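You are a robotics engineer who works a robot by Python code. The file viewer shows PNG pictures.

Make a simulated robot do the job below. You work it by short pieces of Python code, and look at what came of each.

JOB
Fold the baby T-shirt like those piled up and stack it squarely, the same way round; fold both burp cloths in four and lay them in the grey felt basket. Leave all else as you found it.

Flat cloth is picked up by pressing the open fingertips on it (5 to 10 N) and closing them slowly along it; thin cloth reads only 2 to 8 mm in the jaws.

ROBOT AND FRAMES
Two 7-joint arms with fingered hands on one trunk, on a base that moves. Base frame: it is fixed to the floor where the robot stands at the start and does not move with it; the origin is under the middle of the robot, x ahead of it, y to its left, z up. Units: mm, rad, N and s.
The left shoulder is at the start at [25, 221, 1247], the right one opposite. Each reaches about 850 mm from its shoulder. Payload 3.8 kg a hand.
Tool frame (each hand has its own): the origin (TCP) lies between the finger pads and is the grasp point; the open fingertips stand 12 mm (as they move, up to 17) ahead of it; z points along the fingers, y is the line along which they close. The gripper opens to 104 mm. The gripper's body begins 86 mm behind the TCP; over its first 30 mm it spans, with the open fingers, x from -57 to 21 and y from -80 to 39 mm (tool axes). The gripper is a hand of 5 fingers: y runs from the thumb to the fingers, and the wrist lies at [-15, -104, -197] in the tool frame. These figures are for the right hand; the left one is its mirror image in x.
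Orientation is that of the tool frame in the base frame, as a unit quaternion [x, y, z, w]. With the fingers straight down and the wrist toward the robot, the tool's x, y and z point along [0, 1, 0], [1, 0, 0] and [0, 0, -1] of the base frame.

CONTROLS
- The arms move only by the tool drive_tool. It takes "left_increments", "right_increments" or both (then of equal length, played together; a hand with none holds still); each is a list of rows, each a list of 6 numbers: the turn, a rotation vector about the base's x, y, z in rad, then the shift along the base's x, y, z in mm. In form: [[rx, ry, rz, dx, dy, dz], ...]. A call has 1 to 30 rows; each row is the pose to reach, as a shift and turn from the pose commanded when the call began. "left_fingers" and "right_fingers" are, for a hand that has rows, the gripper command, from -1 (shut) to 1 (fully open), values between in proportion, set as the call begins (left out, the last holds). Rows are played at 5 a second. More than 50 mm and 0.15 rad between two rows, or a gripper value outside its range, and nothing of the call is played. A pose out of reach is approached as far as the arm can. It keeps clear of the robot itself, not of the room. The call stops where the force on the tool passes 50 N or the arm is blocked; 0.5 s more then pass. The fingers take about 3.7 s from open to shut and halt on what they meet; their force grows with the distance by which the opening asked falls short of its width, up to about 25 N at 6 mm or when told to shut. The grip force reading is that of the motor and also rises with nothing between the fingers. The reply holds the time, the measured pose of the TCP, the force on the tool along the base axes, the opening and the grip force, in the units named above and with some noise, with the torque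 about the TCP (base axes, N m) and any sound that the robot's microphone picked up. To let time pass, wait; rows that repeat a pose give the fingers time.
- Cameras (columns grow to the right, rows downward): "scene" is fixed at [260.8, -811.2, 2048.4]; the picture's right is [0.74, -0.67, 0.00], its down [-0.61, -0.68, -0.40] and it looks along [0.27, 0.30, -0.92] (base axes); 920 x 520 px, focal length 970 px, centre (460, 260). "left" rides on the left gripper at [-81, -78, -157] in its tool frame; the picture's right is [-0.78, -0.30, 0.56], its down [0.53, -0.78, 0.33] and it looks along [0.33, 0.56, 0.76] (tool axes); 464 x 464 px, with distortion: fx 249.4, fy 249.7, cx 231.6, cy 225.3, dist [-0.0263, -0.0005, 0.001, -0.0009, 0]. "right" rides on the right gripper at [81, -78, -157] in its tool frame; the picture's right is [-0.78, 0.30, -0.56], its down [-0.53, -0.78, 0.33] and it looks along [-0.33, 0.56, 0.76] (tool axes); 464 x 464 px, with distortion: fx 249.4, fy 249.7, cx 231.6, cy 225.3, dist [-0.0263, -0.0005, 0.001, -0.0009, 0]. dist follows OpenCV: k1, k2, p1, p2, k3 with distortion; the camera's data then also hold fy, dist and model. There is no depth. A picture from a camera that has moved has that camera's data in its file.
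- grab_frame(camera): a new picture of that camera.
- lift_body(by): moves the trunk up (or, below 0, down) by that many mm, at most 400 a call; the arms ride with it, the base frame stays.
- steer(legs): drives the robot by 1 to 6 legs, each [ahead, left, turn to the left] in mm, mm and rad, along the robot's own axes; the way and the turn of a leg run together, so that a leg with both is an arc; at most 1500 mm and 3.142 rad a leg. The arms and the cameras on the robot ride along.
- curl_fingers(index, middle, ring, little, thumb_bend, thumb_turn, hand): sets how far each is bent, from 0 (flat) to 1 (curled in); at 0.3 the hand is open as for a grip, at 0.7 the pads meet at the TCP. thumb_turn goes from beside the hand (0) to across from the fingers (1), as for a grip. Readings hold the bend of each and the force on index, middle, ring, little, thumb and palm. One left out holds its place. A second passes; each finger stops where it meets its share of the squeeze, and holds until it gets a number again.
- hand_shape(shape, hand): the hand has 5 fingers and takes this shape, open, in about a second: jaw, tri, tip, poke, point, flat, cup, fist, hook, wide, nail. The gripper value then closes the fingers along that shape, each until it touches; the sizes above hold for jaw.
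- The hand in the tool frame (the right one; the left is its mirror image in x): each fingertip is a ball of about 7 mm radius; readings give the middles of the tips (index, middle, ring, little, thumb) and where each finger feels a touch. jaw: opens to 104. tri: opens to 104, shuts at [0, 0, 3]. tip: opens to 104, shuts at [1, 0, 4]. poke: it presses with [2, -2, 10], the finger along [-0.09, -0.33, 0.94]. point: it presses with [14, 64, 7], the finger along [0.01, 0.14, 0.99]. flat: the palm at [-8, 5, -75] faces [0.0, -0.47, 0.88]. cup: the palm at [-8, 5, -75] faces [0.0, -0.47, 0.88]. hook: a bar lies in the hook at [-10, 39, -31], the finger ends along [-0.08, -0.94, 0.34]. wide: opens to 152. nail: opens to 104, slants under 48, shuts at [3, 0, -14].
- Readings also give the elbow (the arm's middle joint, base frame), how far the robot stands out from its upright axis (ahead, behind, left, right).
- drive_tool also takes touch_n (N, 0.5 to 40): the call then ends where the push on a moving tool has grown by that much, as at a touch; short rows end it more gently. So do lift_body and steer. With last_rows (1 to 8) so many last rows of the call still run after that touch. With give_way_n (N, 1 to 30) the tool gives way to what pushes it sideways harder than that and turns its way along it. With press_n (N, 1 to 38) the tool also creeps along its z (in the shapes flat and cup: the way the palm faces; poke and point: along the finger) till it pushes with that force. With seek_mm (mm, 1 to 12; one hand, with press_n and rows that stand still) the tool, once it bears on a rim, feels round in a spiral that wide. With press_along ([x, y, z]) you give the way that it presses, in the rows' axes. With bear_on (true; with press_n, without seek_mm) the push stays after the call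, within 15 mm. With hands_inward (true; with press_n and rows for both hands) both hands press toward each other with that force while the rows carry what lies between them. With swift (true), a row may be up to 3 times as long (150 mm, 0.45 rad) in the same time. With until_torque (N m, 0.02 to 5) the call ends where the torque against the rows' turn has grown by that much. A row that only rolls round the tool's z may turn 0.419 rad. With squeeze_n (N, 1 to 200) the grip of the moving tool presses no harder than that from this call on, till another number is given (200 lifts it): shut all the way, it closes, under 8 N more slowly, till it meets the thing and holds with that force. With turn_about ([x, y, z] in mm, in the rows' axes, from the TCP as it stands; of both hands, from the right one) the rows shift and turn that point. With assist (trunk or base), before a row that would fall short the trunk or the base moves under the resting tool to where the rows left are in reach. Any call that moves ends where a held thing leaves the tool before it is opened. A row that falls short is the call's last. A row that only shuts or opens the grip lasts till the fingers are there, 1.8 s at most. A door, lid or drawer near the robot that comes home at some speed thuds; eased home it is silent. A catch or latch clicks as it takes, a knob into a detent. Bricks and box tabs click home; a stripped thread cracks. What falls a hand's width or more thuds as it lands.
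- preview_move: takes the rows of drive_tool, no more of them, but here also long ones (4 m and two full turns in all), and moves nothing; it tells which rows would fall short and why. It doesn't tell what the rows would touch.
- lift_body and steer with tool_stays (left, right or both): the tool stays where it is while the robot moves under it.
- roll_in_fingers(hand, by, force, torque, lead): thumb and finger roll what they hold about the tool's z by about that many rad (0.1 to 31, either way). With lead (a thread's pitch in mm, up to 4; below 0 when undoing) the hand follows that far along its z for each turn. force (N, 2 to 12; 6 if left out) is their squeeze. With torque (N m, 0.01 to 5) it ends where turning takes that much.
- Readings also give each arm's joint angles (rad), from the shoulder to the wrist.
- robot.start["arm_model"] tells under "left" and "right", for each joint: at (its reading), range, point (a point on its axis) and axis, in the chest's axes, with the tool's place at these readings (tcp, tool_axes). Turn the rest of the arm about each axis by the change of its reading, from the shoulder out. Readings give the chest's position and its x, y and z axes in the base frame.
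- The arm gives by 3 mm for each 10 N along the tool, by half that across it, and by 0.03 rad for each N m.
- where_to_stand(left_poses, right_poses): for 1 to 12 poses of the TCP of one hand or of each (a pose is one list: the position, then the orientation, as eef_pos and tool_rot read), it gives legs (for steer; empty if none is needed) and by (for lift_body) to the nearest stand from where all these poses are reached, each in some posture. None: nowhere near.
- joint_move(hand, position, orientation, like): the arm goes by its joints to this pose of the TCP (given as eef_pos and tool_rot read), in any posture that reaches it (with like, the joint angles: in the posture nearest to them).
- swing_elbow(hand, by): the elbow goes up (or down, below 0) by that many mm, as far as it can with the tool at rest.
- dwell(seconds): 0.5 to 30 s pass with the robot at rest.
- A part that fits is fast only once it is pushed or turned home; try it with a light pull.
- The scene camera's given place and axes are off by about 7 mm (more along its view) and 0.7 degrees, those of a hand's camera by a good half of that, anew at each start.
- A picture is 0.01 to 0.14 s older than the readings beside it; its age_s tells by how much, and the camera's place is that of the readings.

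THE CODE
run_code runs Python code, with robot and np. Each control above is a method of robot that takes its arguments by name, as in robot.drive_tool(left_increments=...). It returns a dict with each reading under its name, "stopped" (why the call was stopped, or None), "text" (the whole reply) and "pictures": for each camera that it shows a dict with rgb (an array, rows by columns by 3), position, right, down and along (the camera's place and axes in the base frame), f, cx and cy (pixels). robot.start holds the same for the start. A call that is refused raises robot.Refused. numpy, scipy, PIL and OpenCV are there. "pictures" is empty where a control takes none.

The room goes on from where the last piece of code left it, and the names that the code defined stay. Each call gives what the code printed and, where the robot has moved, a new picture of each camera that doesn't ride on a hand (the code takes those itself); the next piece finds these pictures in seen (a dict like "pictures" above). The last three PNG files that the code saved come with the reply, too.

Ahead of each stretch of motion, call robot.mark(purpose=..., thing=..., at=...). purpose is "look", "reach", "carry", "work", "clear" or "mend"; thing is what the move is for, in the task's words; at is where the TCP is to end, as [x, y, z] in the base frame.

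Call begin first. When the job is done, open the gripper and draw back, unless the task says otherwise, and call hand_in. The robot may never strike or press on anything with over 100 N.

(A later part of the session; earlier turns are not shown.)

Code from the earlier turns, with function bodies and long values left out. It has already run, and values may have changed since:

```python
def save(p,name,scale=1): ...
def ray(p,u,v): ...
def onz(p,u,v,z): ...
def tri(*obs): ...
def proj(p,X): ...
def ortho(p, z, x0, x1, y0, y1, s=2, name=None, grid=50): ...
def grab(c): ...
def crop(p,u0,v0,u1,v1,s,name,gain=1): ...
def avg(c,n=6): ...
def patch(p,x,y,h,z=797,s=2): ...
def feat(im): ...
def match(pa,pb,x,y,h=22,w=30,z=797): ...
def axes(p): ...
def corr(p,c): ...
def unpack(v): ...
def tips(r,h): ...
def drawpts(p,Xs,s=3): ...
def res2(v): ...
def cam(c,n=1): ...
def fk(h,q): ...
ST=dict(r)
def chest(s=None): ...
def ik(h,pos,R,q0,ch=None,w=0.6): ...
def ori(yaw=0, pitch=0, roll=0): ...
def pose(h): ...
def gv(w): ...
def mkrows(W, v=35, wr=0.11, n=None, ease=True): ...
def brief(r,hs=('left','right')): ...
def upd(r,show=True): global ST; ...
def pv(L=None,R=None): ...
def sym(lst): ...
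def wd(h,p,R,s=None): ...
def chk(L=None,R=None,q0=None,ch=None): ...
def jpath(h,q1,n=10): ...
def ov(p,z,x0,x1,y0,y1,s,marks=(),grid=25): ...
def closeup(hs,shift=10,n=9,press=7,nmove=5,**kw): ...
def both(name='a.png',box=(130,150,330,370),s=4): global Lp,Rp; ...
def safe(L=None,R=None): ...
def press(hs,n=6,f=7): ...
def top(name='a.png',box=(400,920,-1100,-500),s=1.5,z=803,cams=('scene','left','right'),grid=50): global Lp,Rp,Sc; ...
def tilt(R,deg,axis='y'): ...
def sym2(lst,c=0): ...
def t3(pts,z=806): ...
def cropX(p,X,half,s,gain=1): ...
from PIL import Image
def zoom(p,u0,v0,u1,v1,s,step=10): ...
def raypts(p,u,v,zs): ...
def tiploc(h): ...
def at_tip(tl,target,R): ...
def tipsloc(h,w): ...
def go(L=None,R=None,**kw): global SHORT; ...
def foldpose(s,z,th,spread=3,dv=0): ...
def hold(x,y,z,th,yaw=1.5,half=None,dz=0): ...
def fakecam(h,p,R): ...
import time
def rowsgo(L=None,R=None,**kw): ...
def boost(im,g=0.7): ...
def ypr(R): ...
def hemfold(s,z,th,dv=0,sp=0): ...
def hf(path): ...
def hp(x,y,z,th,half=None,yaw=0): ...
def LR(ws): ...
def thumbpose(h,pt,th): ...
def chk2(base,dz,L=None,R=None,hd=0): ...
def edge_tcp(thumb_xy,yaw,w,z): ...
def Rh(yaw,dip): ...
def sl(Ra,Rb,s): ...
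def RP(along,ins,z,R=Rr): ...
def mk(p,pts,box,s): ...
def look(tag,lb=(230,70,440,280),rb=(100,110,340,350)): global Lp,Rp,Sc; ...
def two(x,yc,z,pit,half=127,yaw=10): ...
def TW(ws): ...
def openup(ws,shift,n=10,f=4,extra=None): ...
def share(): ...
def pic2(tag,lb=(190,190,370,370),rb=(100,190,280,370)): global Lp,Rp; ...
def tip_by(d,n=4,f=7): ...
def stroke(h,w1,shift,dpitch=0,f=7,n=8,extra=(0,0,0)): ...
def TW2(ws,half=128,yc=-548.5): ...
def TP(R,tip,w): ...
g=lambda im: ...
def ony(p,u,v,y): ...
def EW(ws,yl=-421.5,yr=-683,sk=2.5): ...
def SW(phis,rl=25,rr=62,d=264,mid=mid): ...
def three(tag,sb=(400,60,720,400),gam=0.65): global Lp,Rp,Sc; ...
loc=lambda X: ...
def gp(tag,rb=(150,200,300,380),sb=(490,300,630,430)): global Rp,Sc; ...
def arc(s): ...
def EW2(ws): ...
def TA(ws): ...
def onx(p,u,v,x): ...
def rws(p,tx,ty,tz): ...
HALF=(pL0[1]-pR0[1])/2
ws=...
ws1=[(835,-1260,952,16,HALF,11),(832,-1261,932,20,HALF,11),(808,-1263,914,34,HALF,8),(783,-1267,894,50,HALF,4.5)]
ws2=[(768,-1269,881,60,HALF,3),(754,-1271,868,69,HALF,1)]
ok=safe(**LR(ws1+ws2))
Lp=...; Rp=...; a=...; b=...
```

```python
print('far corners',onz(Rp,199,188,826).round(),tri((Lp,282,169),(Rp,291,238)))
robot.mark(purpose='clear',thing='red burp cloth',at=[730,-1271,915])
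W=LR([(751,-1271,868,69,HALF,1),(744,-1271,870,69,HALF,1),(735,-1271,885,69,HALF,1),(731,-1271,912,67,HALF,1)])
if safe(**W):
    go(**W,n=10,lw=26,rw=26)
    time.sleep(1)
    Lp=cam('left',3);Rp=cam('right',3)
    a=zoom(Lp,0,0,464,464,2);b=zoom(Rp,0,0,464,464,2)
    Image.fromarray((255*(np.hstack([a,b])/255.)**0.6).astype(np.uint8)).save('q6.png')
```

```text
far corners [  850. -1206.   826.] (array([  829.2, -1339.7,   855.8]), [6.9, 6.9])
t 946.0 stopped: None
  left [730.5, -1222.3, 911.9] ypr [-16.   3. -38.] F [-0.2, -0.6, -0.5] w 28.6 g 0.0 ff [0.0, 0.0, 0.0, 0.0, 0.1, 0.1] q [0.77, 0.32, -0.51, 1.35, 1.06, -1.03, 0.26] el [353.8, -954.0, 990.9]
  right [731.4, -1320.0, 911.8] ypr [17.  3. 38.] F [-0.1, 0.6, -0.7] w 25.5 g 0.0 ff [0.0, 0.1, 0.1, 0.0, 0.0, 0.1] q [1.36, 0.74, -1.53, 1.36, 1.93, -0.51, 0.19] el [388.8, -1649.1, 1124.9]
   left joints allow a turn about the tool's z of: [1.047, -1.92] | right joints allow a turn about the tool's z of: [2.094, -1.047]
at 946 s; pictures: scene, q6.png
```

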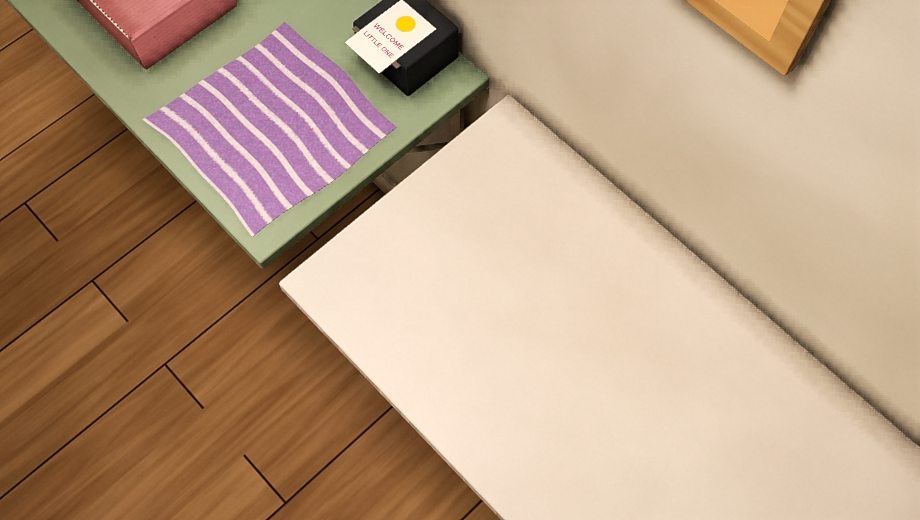

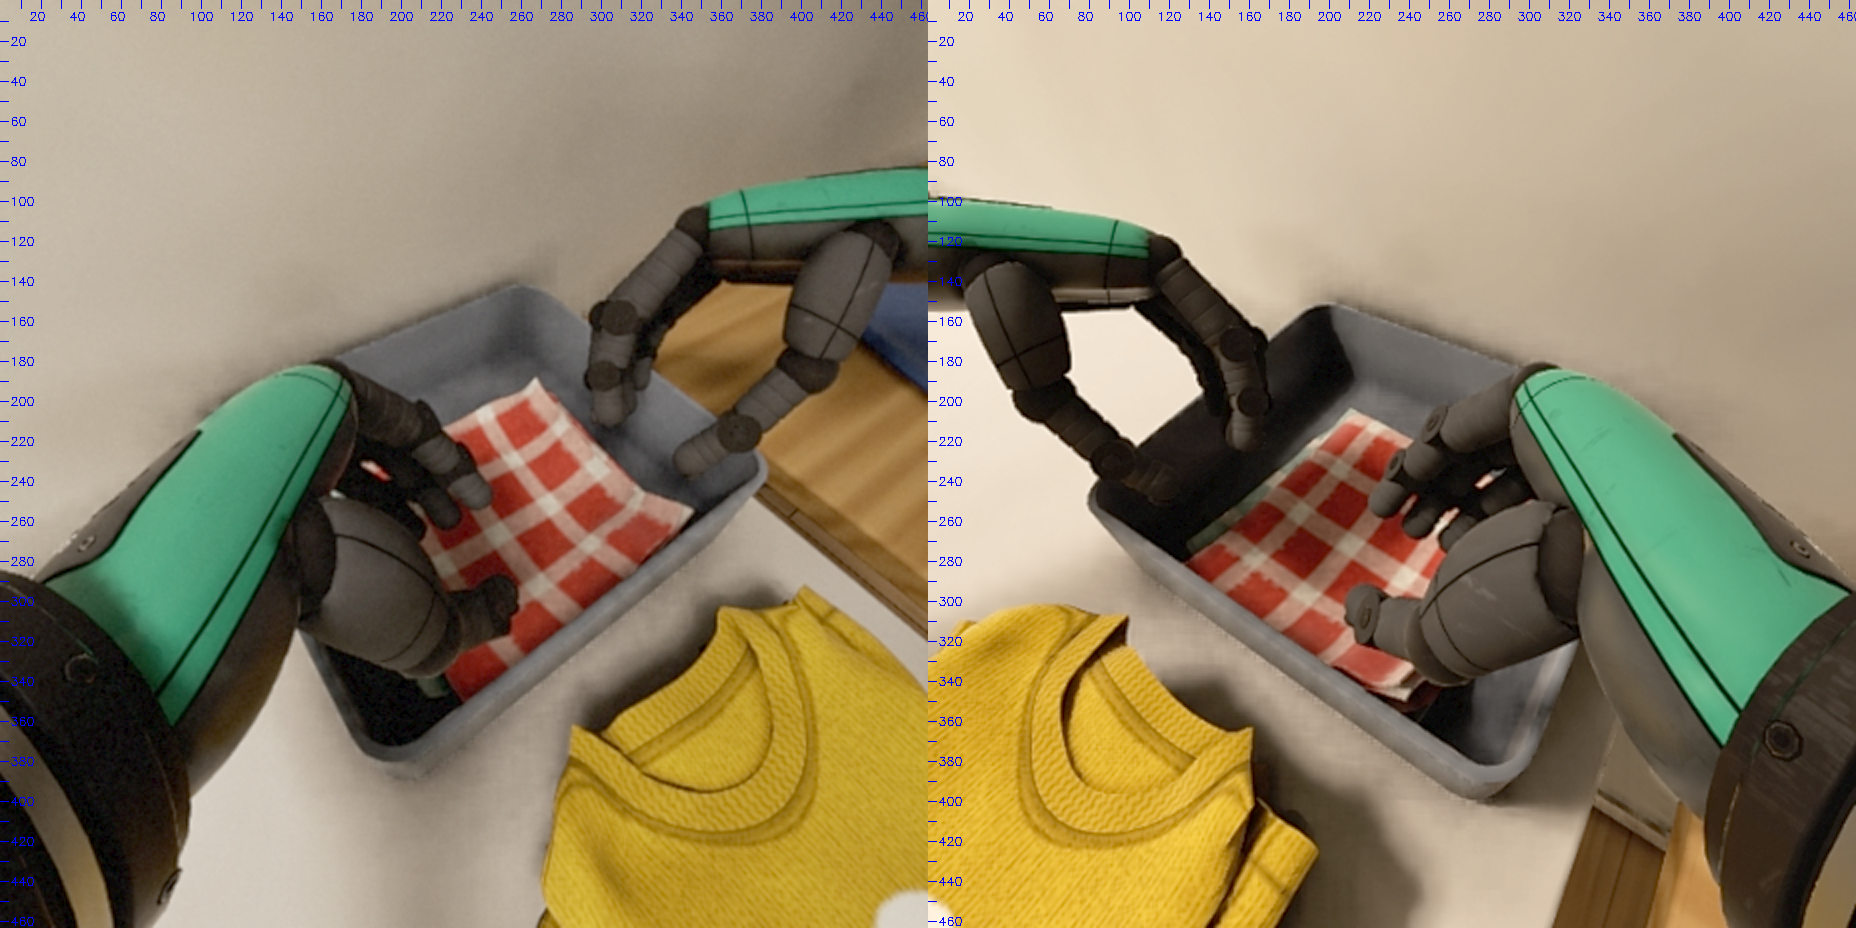

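```python
W=LR([(722,-1271,960,64,60,1),(690,-1271,1030,58,105,1)])
robot.mark(purpose='clear',thing='red burp cloth',at=[690,-1271,1030])
if safe(**W):
    go(**W,v=26,lw=80,rw=80)
    Lp=cam('left',4);Rp=cam('right',4)
    a=zoom(Lp,0,0,464,464,2);b=zoom(Rp,0,0,464,464,2)
    Image.fromarray((255*(np.hstack([a,b])/255.)**0.7).astype(np.uint8)).save('q7.png')
    top('q8.png',box=(650,920,-1420,-1120),s=3,z=828,cams=('left','right'))
```

```text
t 947.9 stopped: None
  left [687.9, -1165.8, 1030.7] ypr [-16.  13. -36.] F [0.0, -0.7, -0.8] w 78.5 g 0.1 ff [0.1, 0.0, 0.0, 0.0, 0.1, 0.1] q [0.7, 0.53, -0.35, 1.78, 1.11, -1.14, 0.38] el [326.1, -894.0, 997.9]
  right [690.8, -1375.2, 1030.7] ypr [18. 13. 35.] F [0.3, 0.2, 0.0] w 81.4 g 0.0 ff [0.0, 0.1, 0.1, 0.1, 0.0, 0.1] q [1.56, 1.09, -1.54, 1.75, 1.88, -0.51, 0.28] el [327.1, -1719.1, 1176.1]
   left joints allow a turn about the tool's z of: [2.094, -2.967] | right joints allow a turn about the tool's z of: [2.967, -1.92]
at 948 s; pictures: scene, q7.png, q8.png
```

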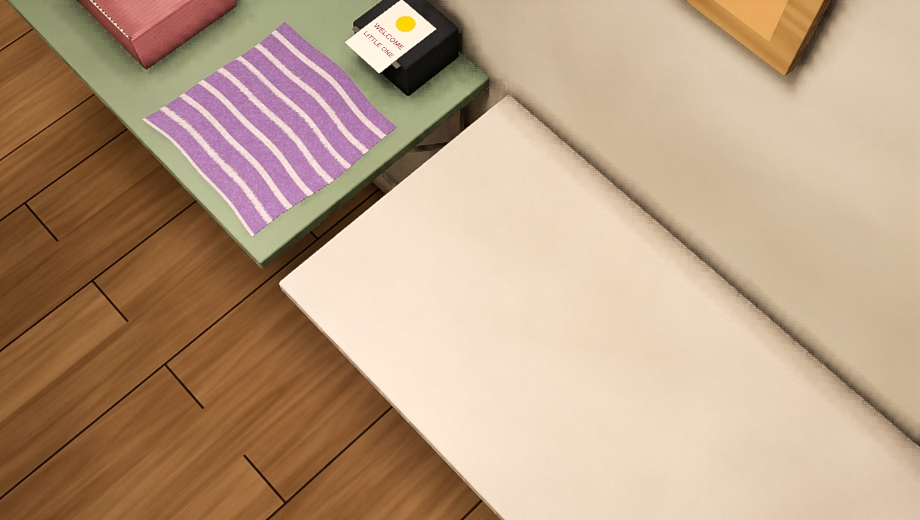

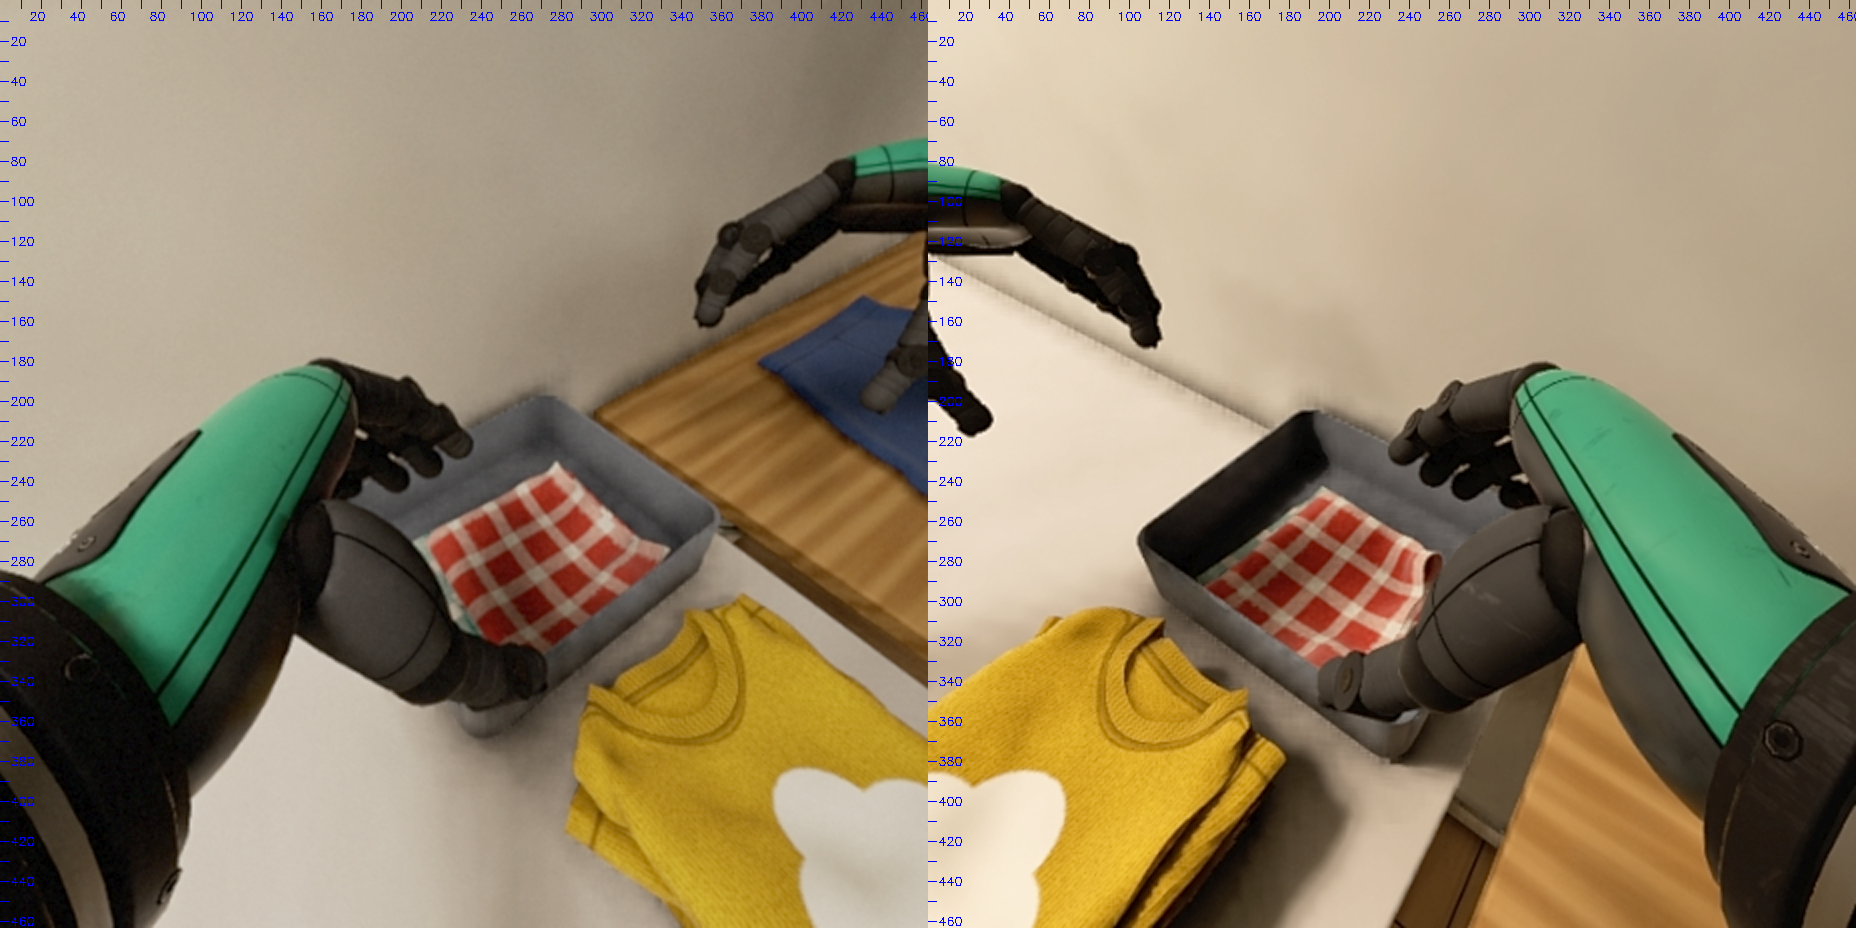

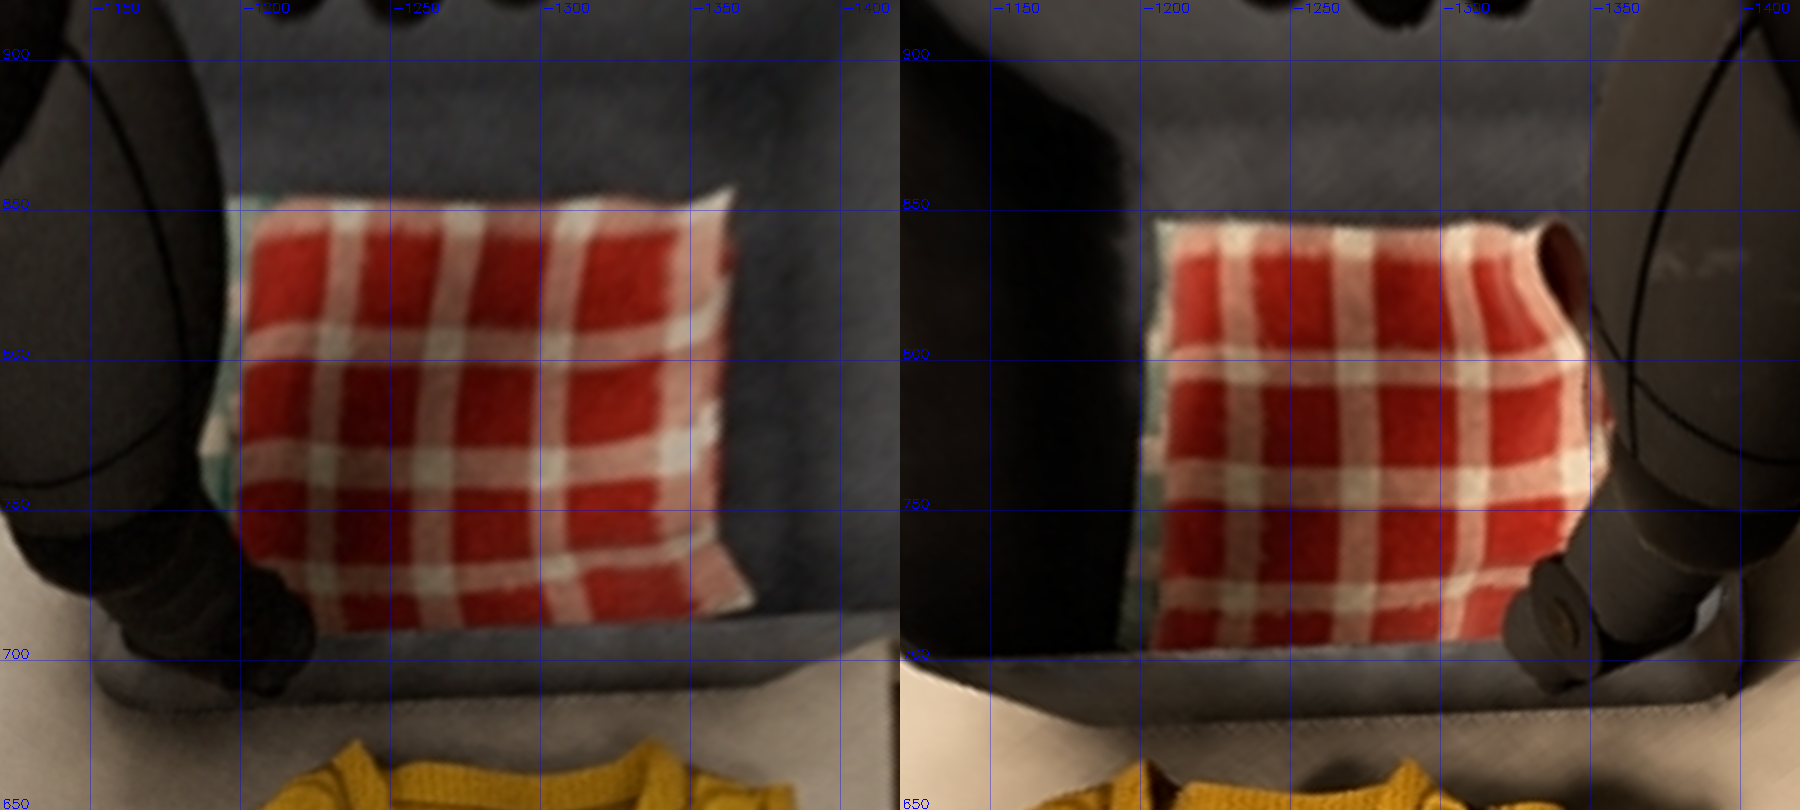

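```python
Lp=cam('left',8);Rp=cam('right',8)
a=zoom(Lp,235,215,345,325,8);b=zoom(Rp,180,230,290,340,8)
Image.fromarray((255*(np.hstack([a,b])/255.)**0.6).astype(np.uint8)).save('q9.png')
print('corner',tri((Lp,278,231),(Rp,253,275)))
print('mid',tri((Lp,268,278),(Rp,212,286)))
```

```text
corner (array([  830. , -1341.1,   856.5]), [2.9, 2.9])
mid (array([  790.8, -1283.8,   810.8]), [3.5, 3.5])
at 948 s; pictures: q9.png
```

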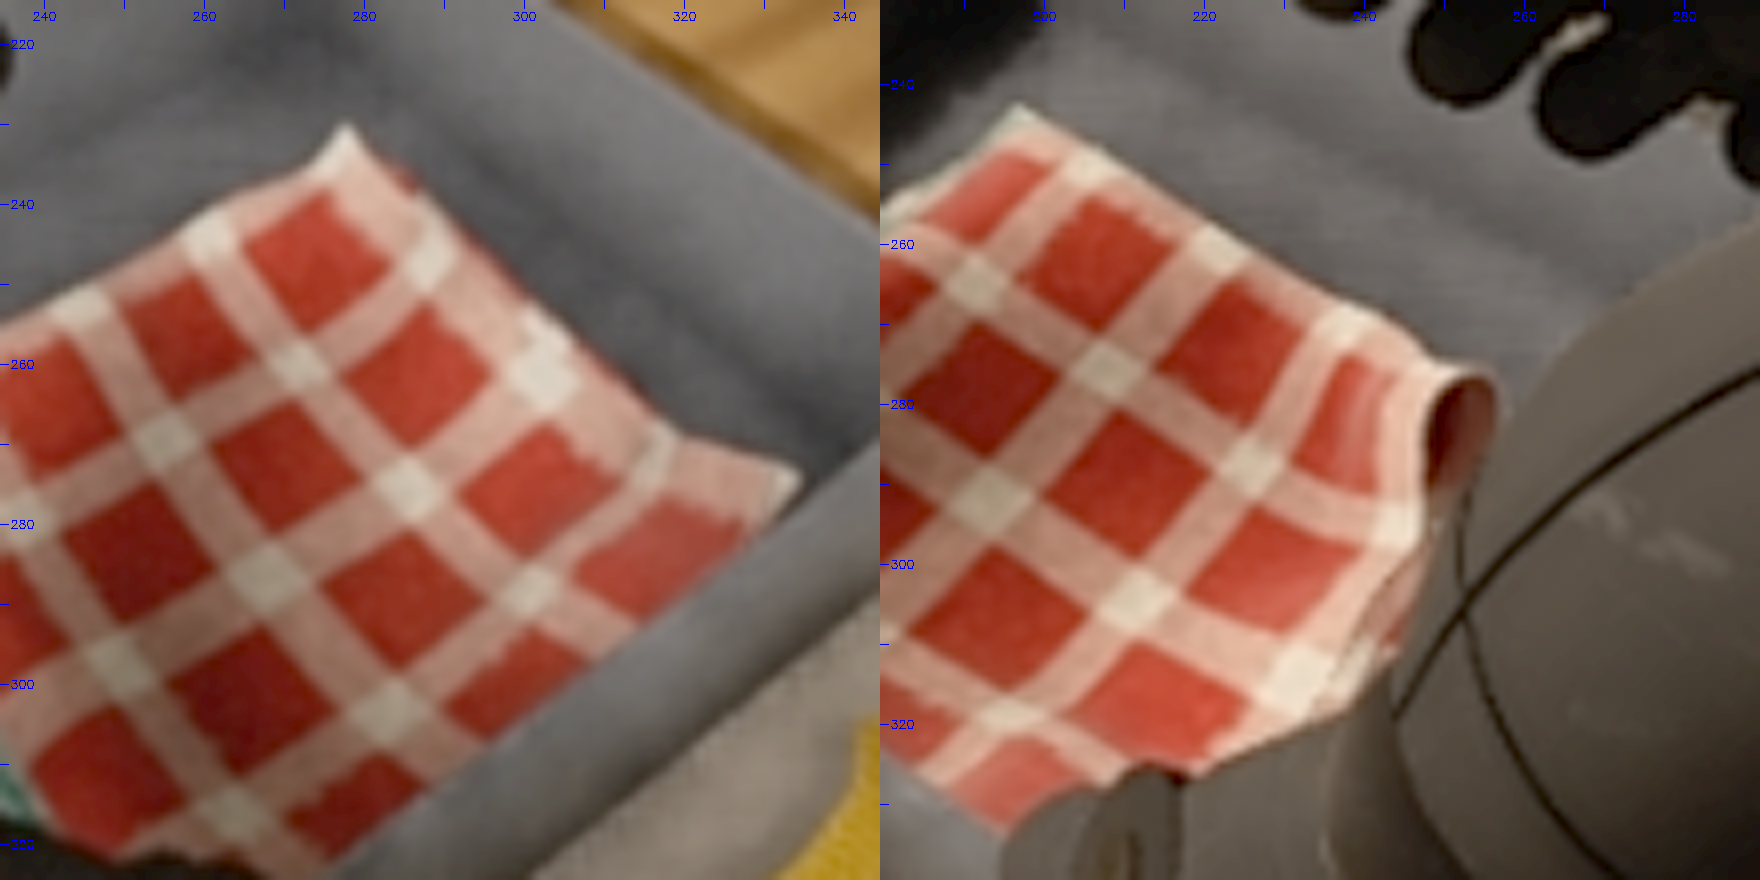

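```python
for nm,a,b in [('c1',(272,261),(226,288)),('c2',(255,270),(208,276)),('c3',(285.5,276),(211,304)),('c4',(268,288),(193,292)),('e1',(260.5,244),(238,270)),('e2',(244,253),(222,261)),('r1',(287.5,246.5),(244,295)),('r2',(302,261),(231,315)),('n1',(301,288),(196,319)),('tip',(277.5,230.5),(252,275))]:
    print(nm,tri((Lp,*a),(Rp,*b)))
```

```text
c1 (array([  804.2, -1307.7,   819.7]), [2.7, 2.7])
c2 (array([  803.9, -1268.9,   822.6]), [3.0, 3.0])
c3 (array([  765.1, -1305.8,   819.4]), [2.6, 2.6])
c4 (array([  765.2, -1267.1,   817.1]), [2.2, 2.2])
e1 (array([  839.2, -1308. ,   834.2]), [3.1, 3.1])
e2 (array([  841.5, -1271.8,   830.4]), [3.5, 3.5])
r1 (array([  803.4, -1343.6,   835.1]), [3.8, 3.8])
r2 (array([  765.7, -1344.9,   829.4]), [4.2, 4.2])
n1 (array([  728.4, -1306. ,   827.7]), [2.9, 2.9])
tip (array([  829.3, -1340. ,   857.8]), [3.9, 3.9])
at 948 s; pictures: none, as the robot has not moved
```

```python
def ony(p,u,v,y):
    o,d=ray(p,u,v);return (o+d*(y-o[1])/d[1]).round(1)
print('near right tip',ony(Lp,334,274,-1345),ony(Lp,334,274,-1355))
print('right rim',[onz(Lp,u,v,877).round().tolist() for u,v in [(300,213),(345,248)]])
Rp_=ori(0,0,-18)
Lw=[((630,-1110,1060),ori(-16,18,-20)),((570,-1050,1085),ori(-15,25,0)),((565,-1045,1088),ori(-15,25,0))]
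Rw=[((745,-1345,985),ori(8,5,4)),((782,-1318,900),Rp_),((783,-1322,868),Rp_)]
chk(L=Lw,R=Rw+[((783,-1333,826),Rp_)]);print(safe(L=Lw,R=Rw))
for nm,q in [('index',(6,45,3)),('middle',(-11,45,4)),('little',(-43,44,-19)),('thumb',(0,-45,2)),('ulnar',(-57,20,-86)),('thumb base',(0,-68,-70)),('cam',(81,-78,-157))]:
    print(nm,(np.array([783,-1333,824])+Rp_.apply(q)).round())
```

```text
near right tip [  706.6 -1345.    862.6] [  711.7 -1355.    848.9]
right rim [[831.0, -1392.0, 877.0], [725.0, -1388.0, 877.0]]
l [  630 -1110  1060] d 350 [ 0.63  0.91 -0.36  2.15  1.06 -1.08  0.55] 0.0 [ 274. -807. 1048.]
l [  570 -1050  1085] d 251 [ 0.28  1.26 -0.02  2.5   0.84 -1.07  0.74] 2.2 [ 200. -756. 1109.]
l [  565 -1045  1088] d 247 [ 0.21  1.32  0.07  2.5   0.89 -1.03  0.75] 4.9 [ 191. -750. 1126.]
r [  745 -1345   985] d 476 [ 1.54  0.68 -1.47  1.6   0.95 -1.05  0.94] 0.0 [  408. -1634.  1166.]
r [  782 -1318   900] d 564 [ 1.45  0.21 -1.53  1.07  0.69 -1.3   0.91] 0.0 [  448. -1504.  1132.]
r [  783 -1322   868] d 570 [ 1.35  0.19 -1.46  1.03  0.58 -1.26  0.89] 0.0 [  442. -1499.  1107.]
r [  783 -1333   826] d 577 [ 1.25  0.18 -1.4   0.96  0.48 -1.2   0.88] 0.0 [  433. -1496.  1081.]
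left hand would fall short: row 3 (row 3: joint 4 at its end (1 is at the shoulder); short by 7.0 mm and 0.0 rad; the last pose is in reach with the trunk moved by 50.0 mm; with assist the robot looks for a place from which the rows are in reach)
left fingertips at the last pose, as now bent (base frame): [[606.0, -1063.0, 1104.0], [611.0, -1046.0, 1104.0], [613.0, -1030.0, 1107.0], [613.0, -1015.0, 1122.0], [524.0, -1034.0, 1065.0]]
right fingertips at the last pose, as now bent (base frame): [[831.0, -1318.0, 862.0], [831.0, -1334.0, 867.0], [832.0, -1348.0, 875.0], [831.0, -1358.0, 894.0], [736.0, -1323.0, 865.0]]
False
index [  828. -1328.   819.]
middle [  828. -1345.   824.]
little [  827. -1368.   855.]
thumb [  738. -1334.   822.]
ulnar [  803. -1361.   923.]
thumb base [  715. -1311.   891.]
cam [  705. -1207.   948.]
at 948 s; pictures: scene
```

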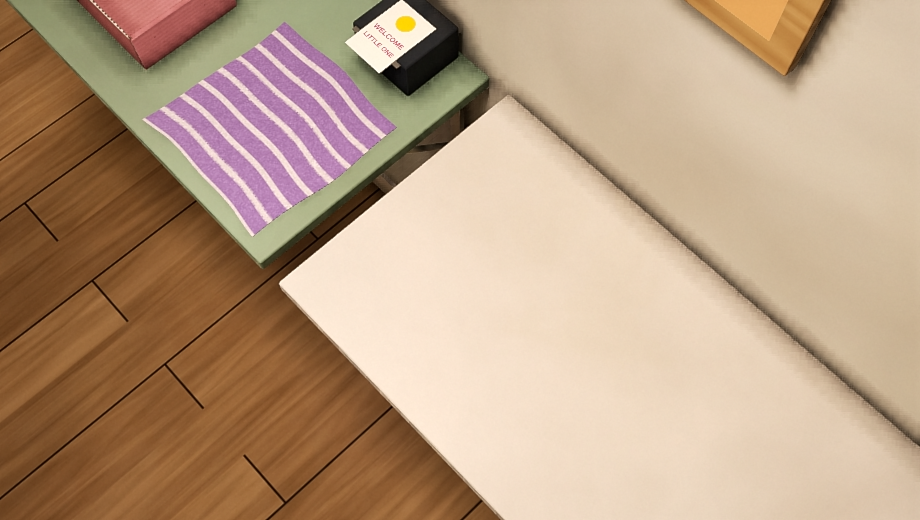

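```python
Rl=pose('left')[1]
Lw=[((670,-1125,1040),Rl),((655,-1095,1045),Rl),((652,-1090,1046),Rl)]
Rw=[((742,-1345,985),ori(8,5,4)),((780,-1320,908),Rp_),((781,-1323,878),Rp_)]
ok=safe(L=Lw,R=Rw);print(ok)
if ok:
    robot.mark(purpose='work',thing='red burp cloth',at=[781,-1335,826])
    go(L=Lw,R=Rw,v=24,rw=90)
    Lp=cam('left',3);Rp=cam('right',3);t=tips(ST,'right');print(t.round(1))
    a=zoom(Lp,200,140,420,360,4);b=zoom(Rp,130,170,350,390,4)
    Image.fromarray((255*(np.hstack([a,b])/255.)**0.6).astype(np.uint8)).save('r0.png')
```

```text
True
t 951.0 stopped: None
  left [652.0, -1090.0, 1045.3] ypr [-16.  13. -36.] F [0.1, -0.7, -1.0] w 78.5 g 0.1 ff [0.1, 0.1, 0.0, 0.0, 0.0, 0.0] q [0.56, 0.71, -0.16, 1.89, 1.31, -1.19, 0.31] el [283.1, -846.0, 1007.1]
  right [782.0, -1323.0, 877.3] ypr [  0.  -0. -18.] F [0.0, 0.3, 1.2] w 91.0 g 0.1 ff [0.1, 0.0, 0.0, 0.1, 0.1, 0.0] q [1.64, 0.17, -1.94, 1.05, 0.98, -1.12, 1.07] el [455.0, -1496.0, 1173.9]
   left joints allow a turn about the tool's z of: [2.793, -2.967] | right joints allow a turn about the tool's z of: [0.698, -1.222]
[[  834.8 -1318.4   871. ]
 [  833.9 -1335.4   876.2]
 [  834.1 -1348.3   885. ]
 [  834.5 -1358.3   905.7]
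 [  728.7 -1323.9   874.3]]
at 951 s; pictures: scene, r0.png
```

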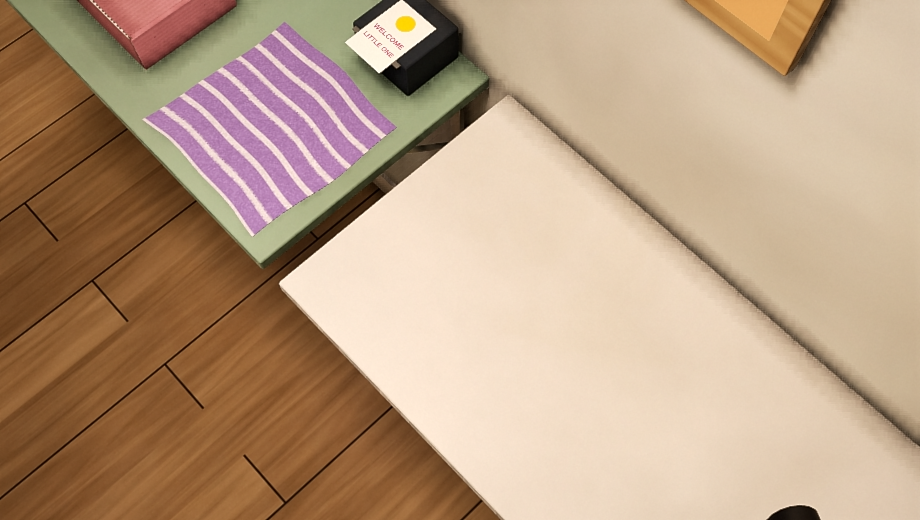

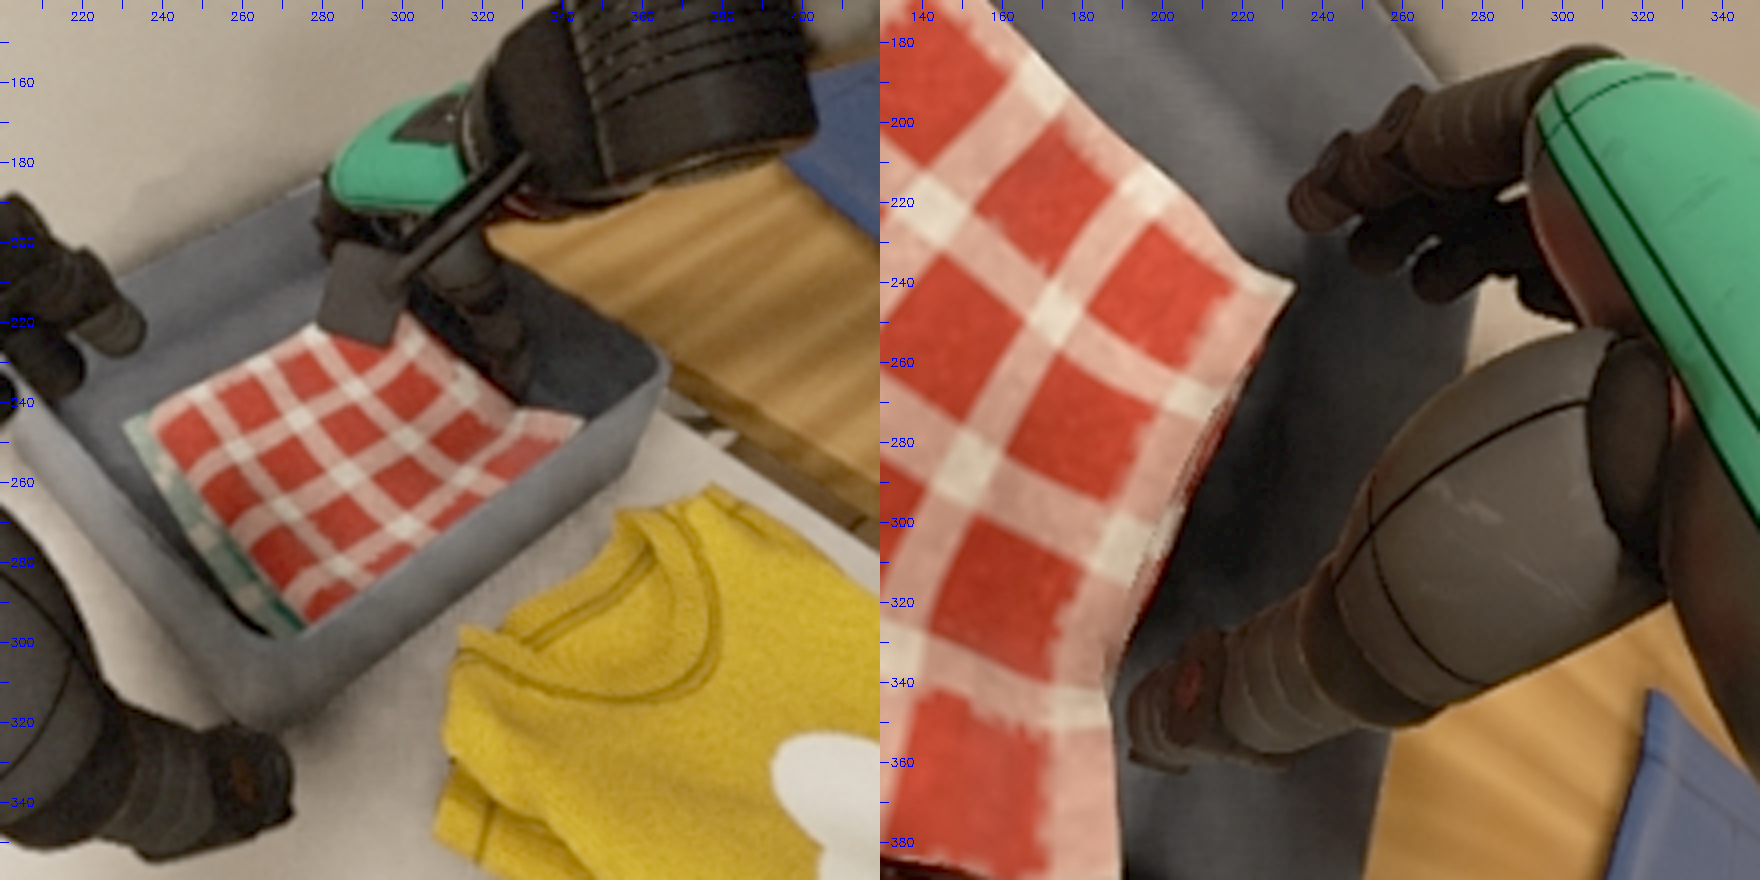

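```python
Rw=[((780,-1316,864),Rp_),((779,-1326,846),Rp_),((779,-1338,831),Rp_)]
if safe(R=Rw):
    go(R=Rw,v=8,touch_n=4)
    if not ST['stopped']:
        upd(robot.drive_tool(right_increments=[[0]*6]*7,press_n=4.5,press_along=[0,0,-1]))
    Lp=cam('left',3);Rp=cam('right',3);t=tips(ST,'right');print(t.round(1))
    a=zoom(Lp,200,140,420,360,4);b=zoom(Rp,110,170,330,390,4)
    Image.fromarray((255*(np.hstack([a,b])/255.)**0.6).astype(np.uint8)).save('r1.png')
```

```text
t 953.7 stopped: None
  left [652.1, -1090.1, 1045.3] ypr [-16.  13. -36.] F [0.0, -0.6, -0.6] w 78.5 g 0.0 ff [0.0, 0.0, 0.0, 0.0, 0.0, 0.0] q [0.56, 0.71, -0.16, 1.89, 1.31, -1.19, 0.31] el [283.8, -846.0, 1006.9]
  right [779.2, -1337.6, 831.7] ypr [  0.  -0. -18.] F [0.6, 0.7, 1.7] w 91.0 g 0.0 ff [0.0, 0.0, 0.0, 0.0, 0.1, 0.0] q [1.55, 0.18, -1.96, 1.02, 0.91, -1.05, 1.1] el [452.0, -1498.9, 1150.0]
   right joints allow a turn about the tool's z of: [0.698, -1.222]
t 955.4 stopped: None
  left [652.0, -1090.1, 1045.4] ypr [-16.  13. -36.] F [0.1, -0.5, -0.9] w 78.5 g 0.0 ff [0.1, 0.0, 0.0, 0.1, 0.1, 0.0] q [0.56, 0.71, -0.16, 1.89, 1.31, -1.19, 0.31] el [283.8, -846.0, 1006.9]
  right [779.2, -1337.7, 827.0] ypr [  0.  -0. -18.] F [0.5, 0.5, 2.2] w 90.5 g 0.0 ff [0.1, 0.0, 0.0, 0.1, 0.0, 0.0] q [1.54, 0.18, -1.96, 1.01, 0.9, -1.04, 1.1] el [452.1, -1497.0, 1146.9]
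   right joints allow a turn about the tool's z of: [0.698, -1.222]
[[  832.  -1333.1   820.7]
 [  831.1 -1350.1   825.9]
 [  831.3 -1363.    834.7]
 [  831.7 -1373.    855.4]
 [  725.9 -1338.6   824. ]]
at 955 s; pictures: scene, r1.png
```

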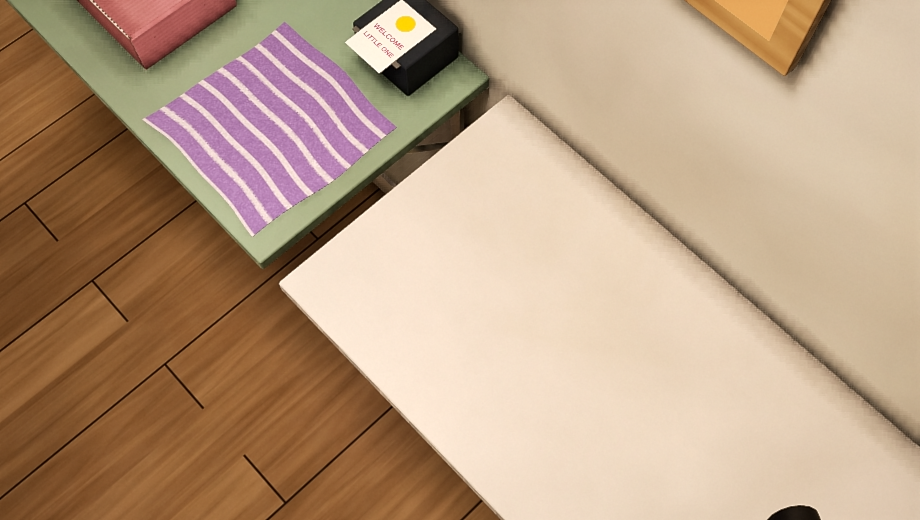

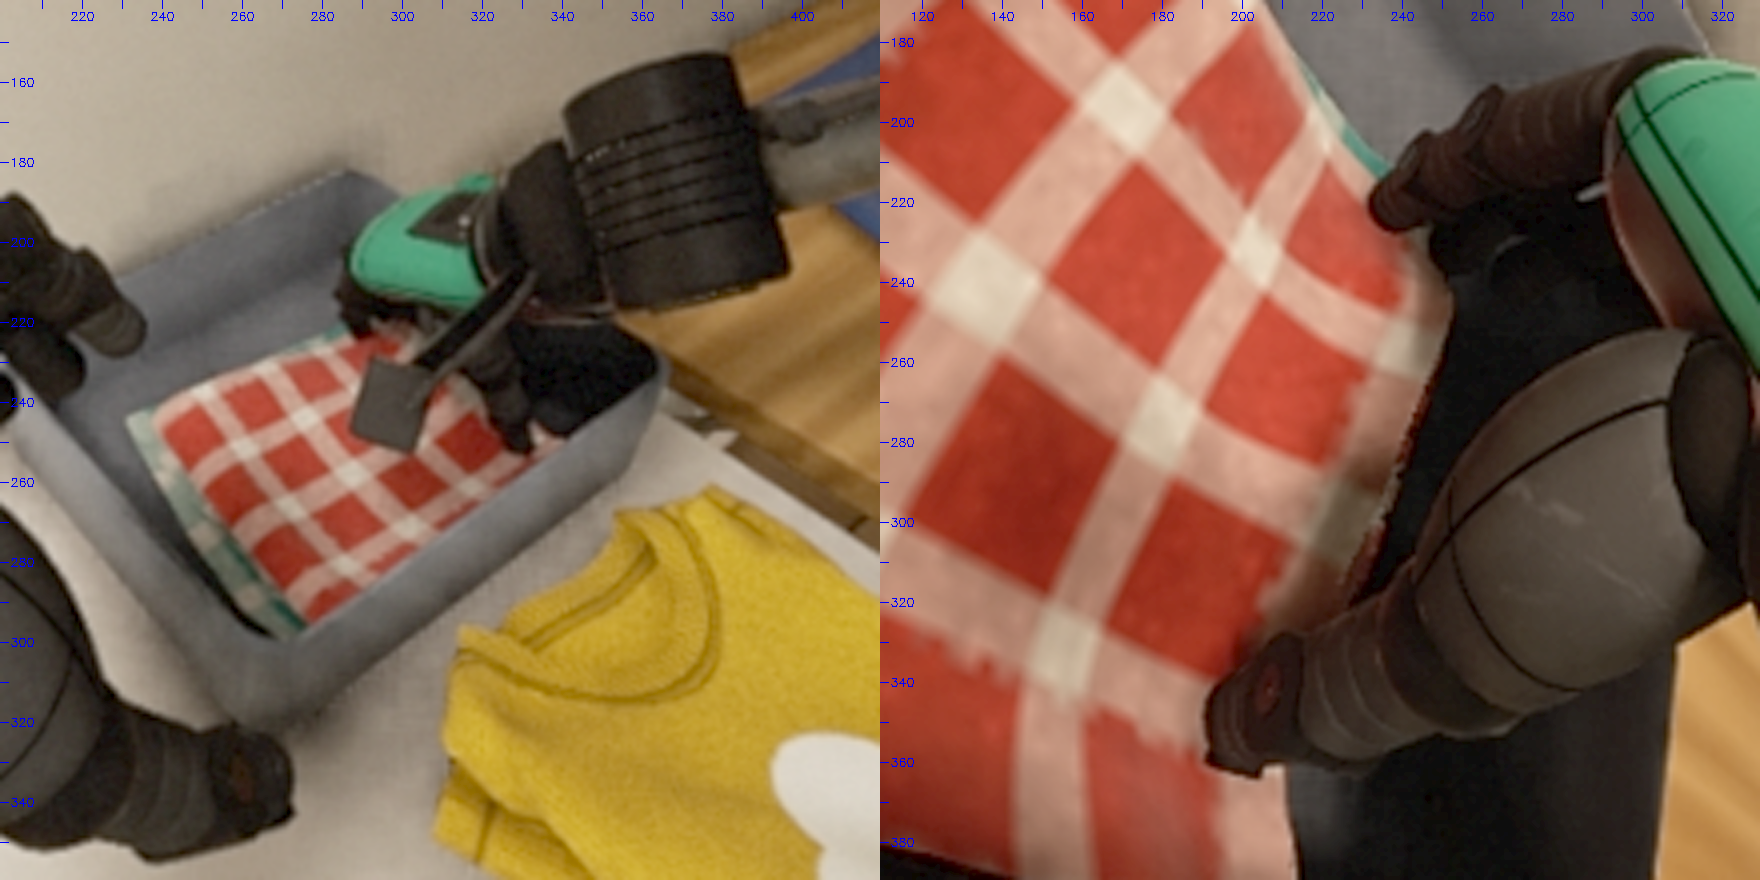

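```python
p,R=pose('right')
Rw=[(p+[0,1,35],Rp_),((772,-1340,925),ori(3,2,-10)),((715,-1385,1010),ori(12,9,15)),((660,-1445,1046),ori(16,13,34))]
ok=safe(R=Rw);print(ok)
if ok:
    robot.mark(purpose='clear',thing='red burp cloth',at=[660,-1445,1046])
    go(R=Rw,v=26)
    time.sleep(1.5)
    Lp=cam('left',6);Rp=cam('right',6)
    a=zoom(Lp,0,0,464,464,2);b=zoom(Rp,0,0,464,464,2)
    Image.fromarray((255*(np.hstack([a,b])/255.)**0.7).astype(np.uint8)).save('r2.png')
    a=zoom(Lp,225,190,365,330,6);b=zoom(Rp,110,190,250,330,6)
    Image.fromarray((255*(np.hstack([a,b])/255.)**0.6).astype(np.uint8)).save('r3.png')
```

```text
True
t 958.8 stopped: None
  left [652.2, -1090.2, 1045.3] ypr [-16.  13. -36.] F [0.2, -0.7, -0.7] w 78.5 g 0.0 ff [0.0, 0.0, 0.0, 0.0, 0.0, 0.1] q [0.56, 0.71, -0.16, 1.89, 1.31, -1.19, 0.31] el [283.8, -846.0, 1006.9]
  right [660.2, -1445.0, 1045.8] ypr [16. 13. 34.] F [0.2, 0.4, -0.3] w 90.5 g 0.0 ff [0.0, 0.0, 0.0, 0.1, 0.0, 0.0] q [1.6, 1.31, -1.56, 1.86, 1.98, -0.55, 0.17] el [267.9, -1750.3, 1188.0]
   right joints allow a turn about the tool's z of: [3.142, -2.793]
at 959 s; pictures: scene, r2.png, r3.png
```

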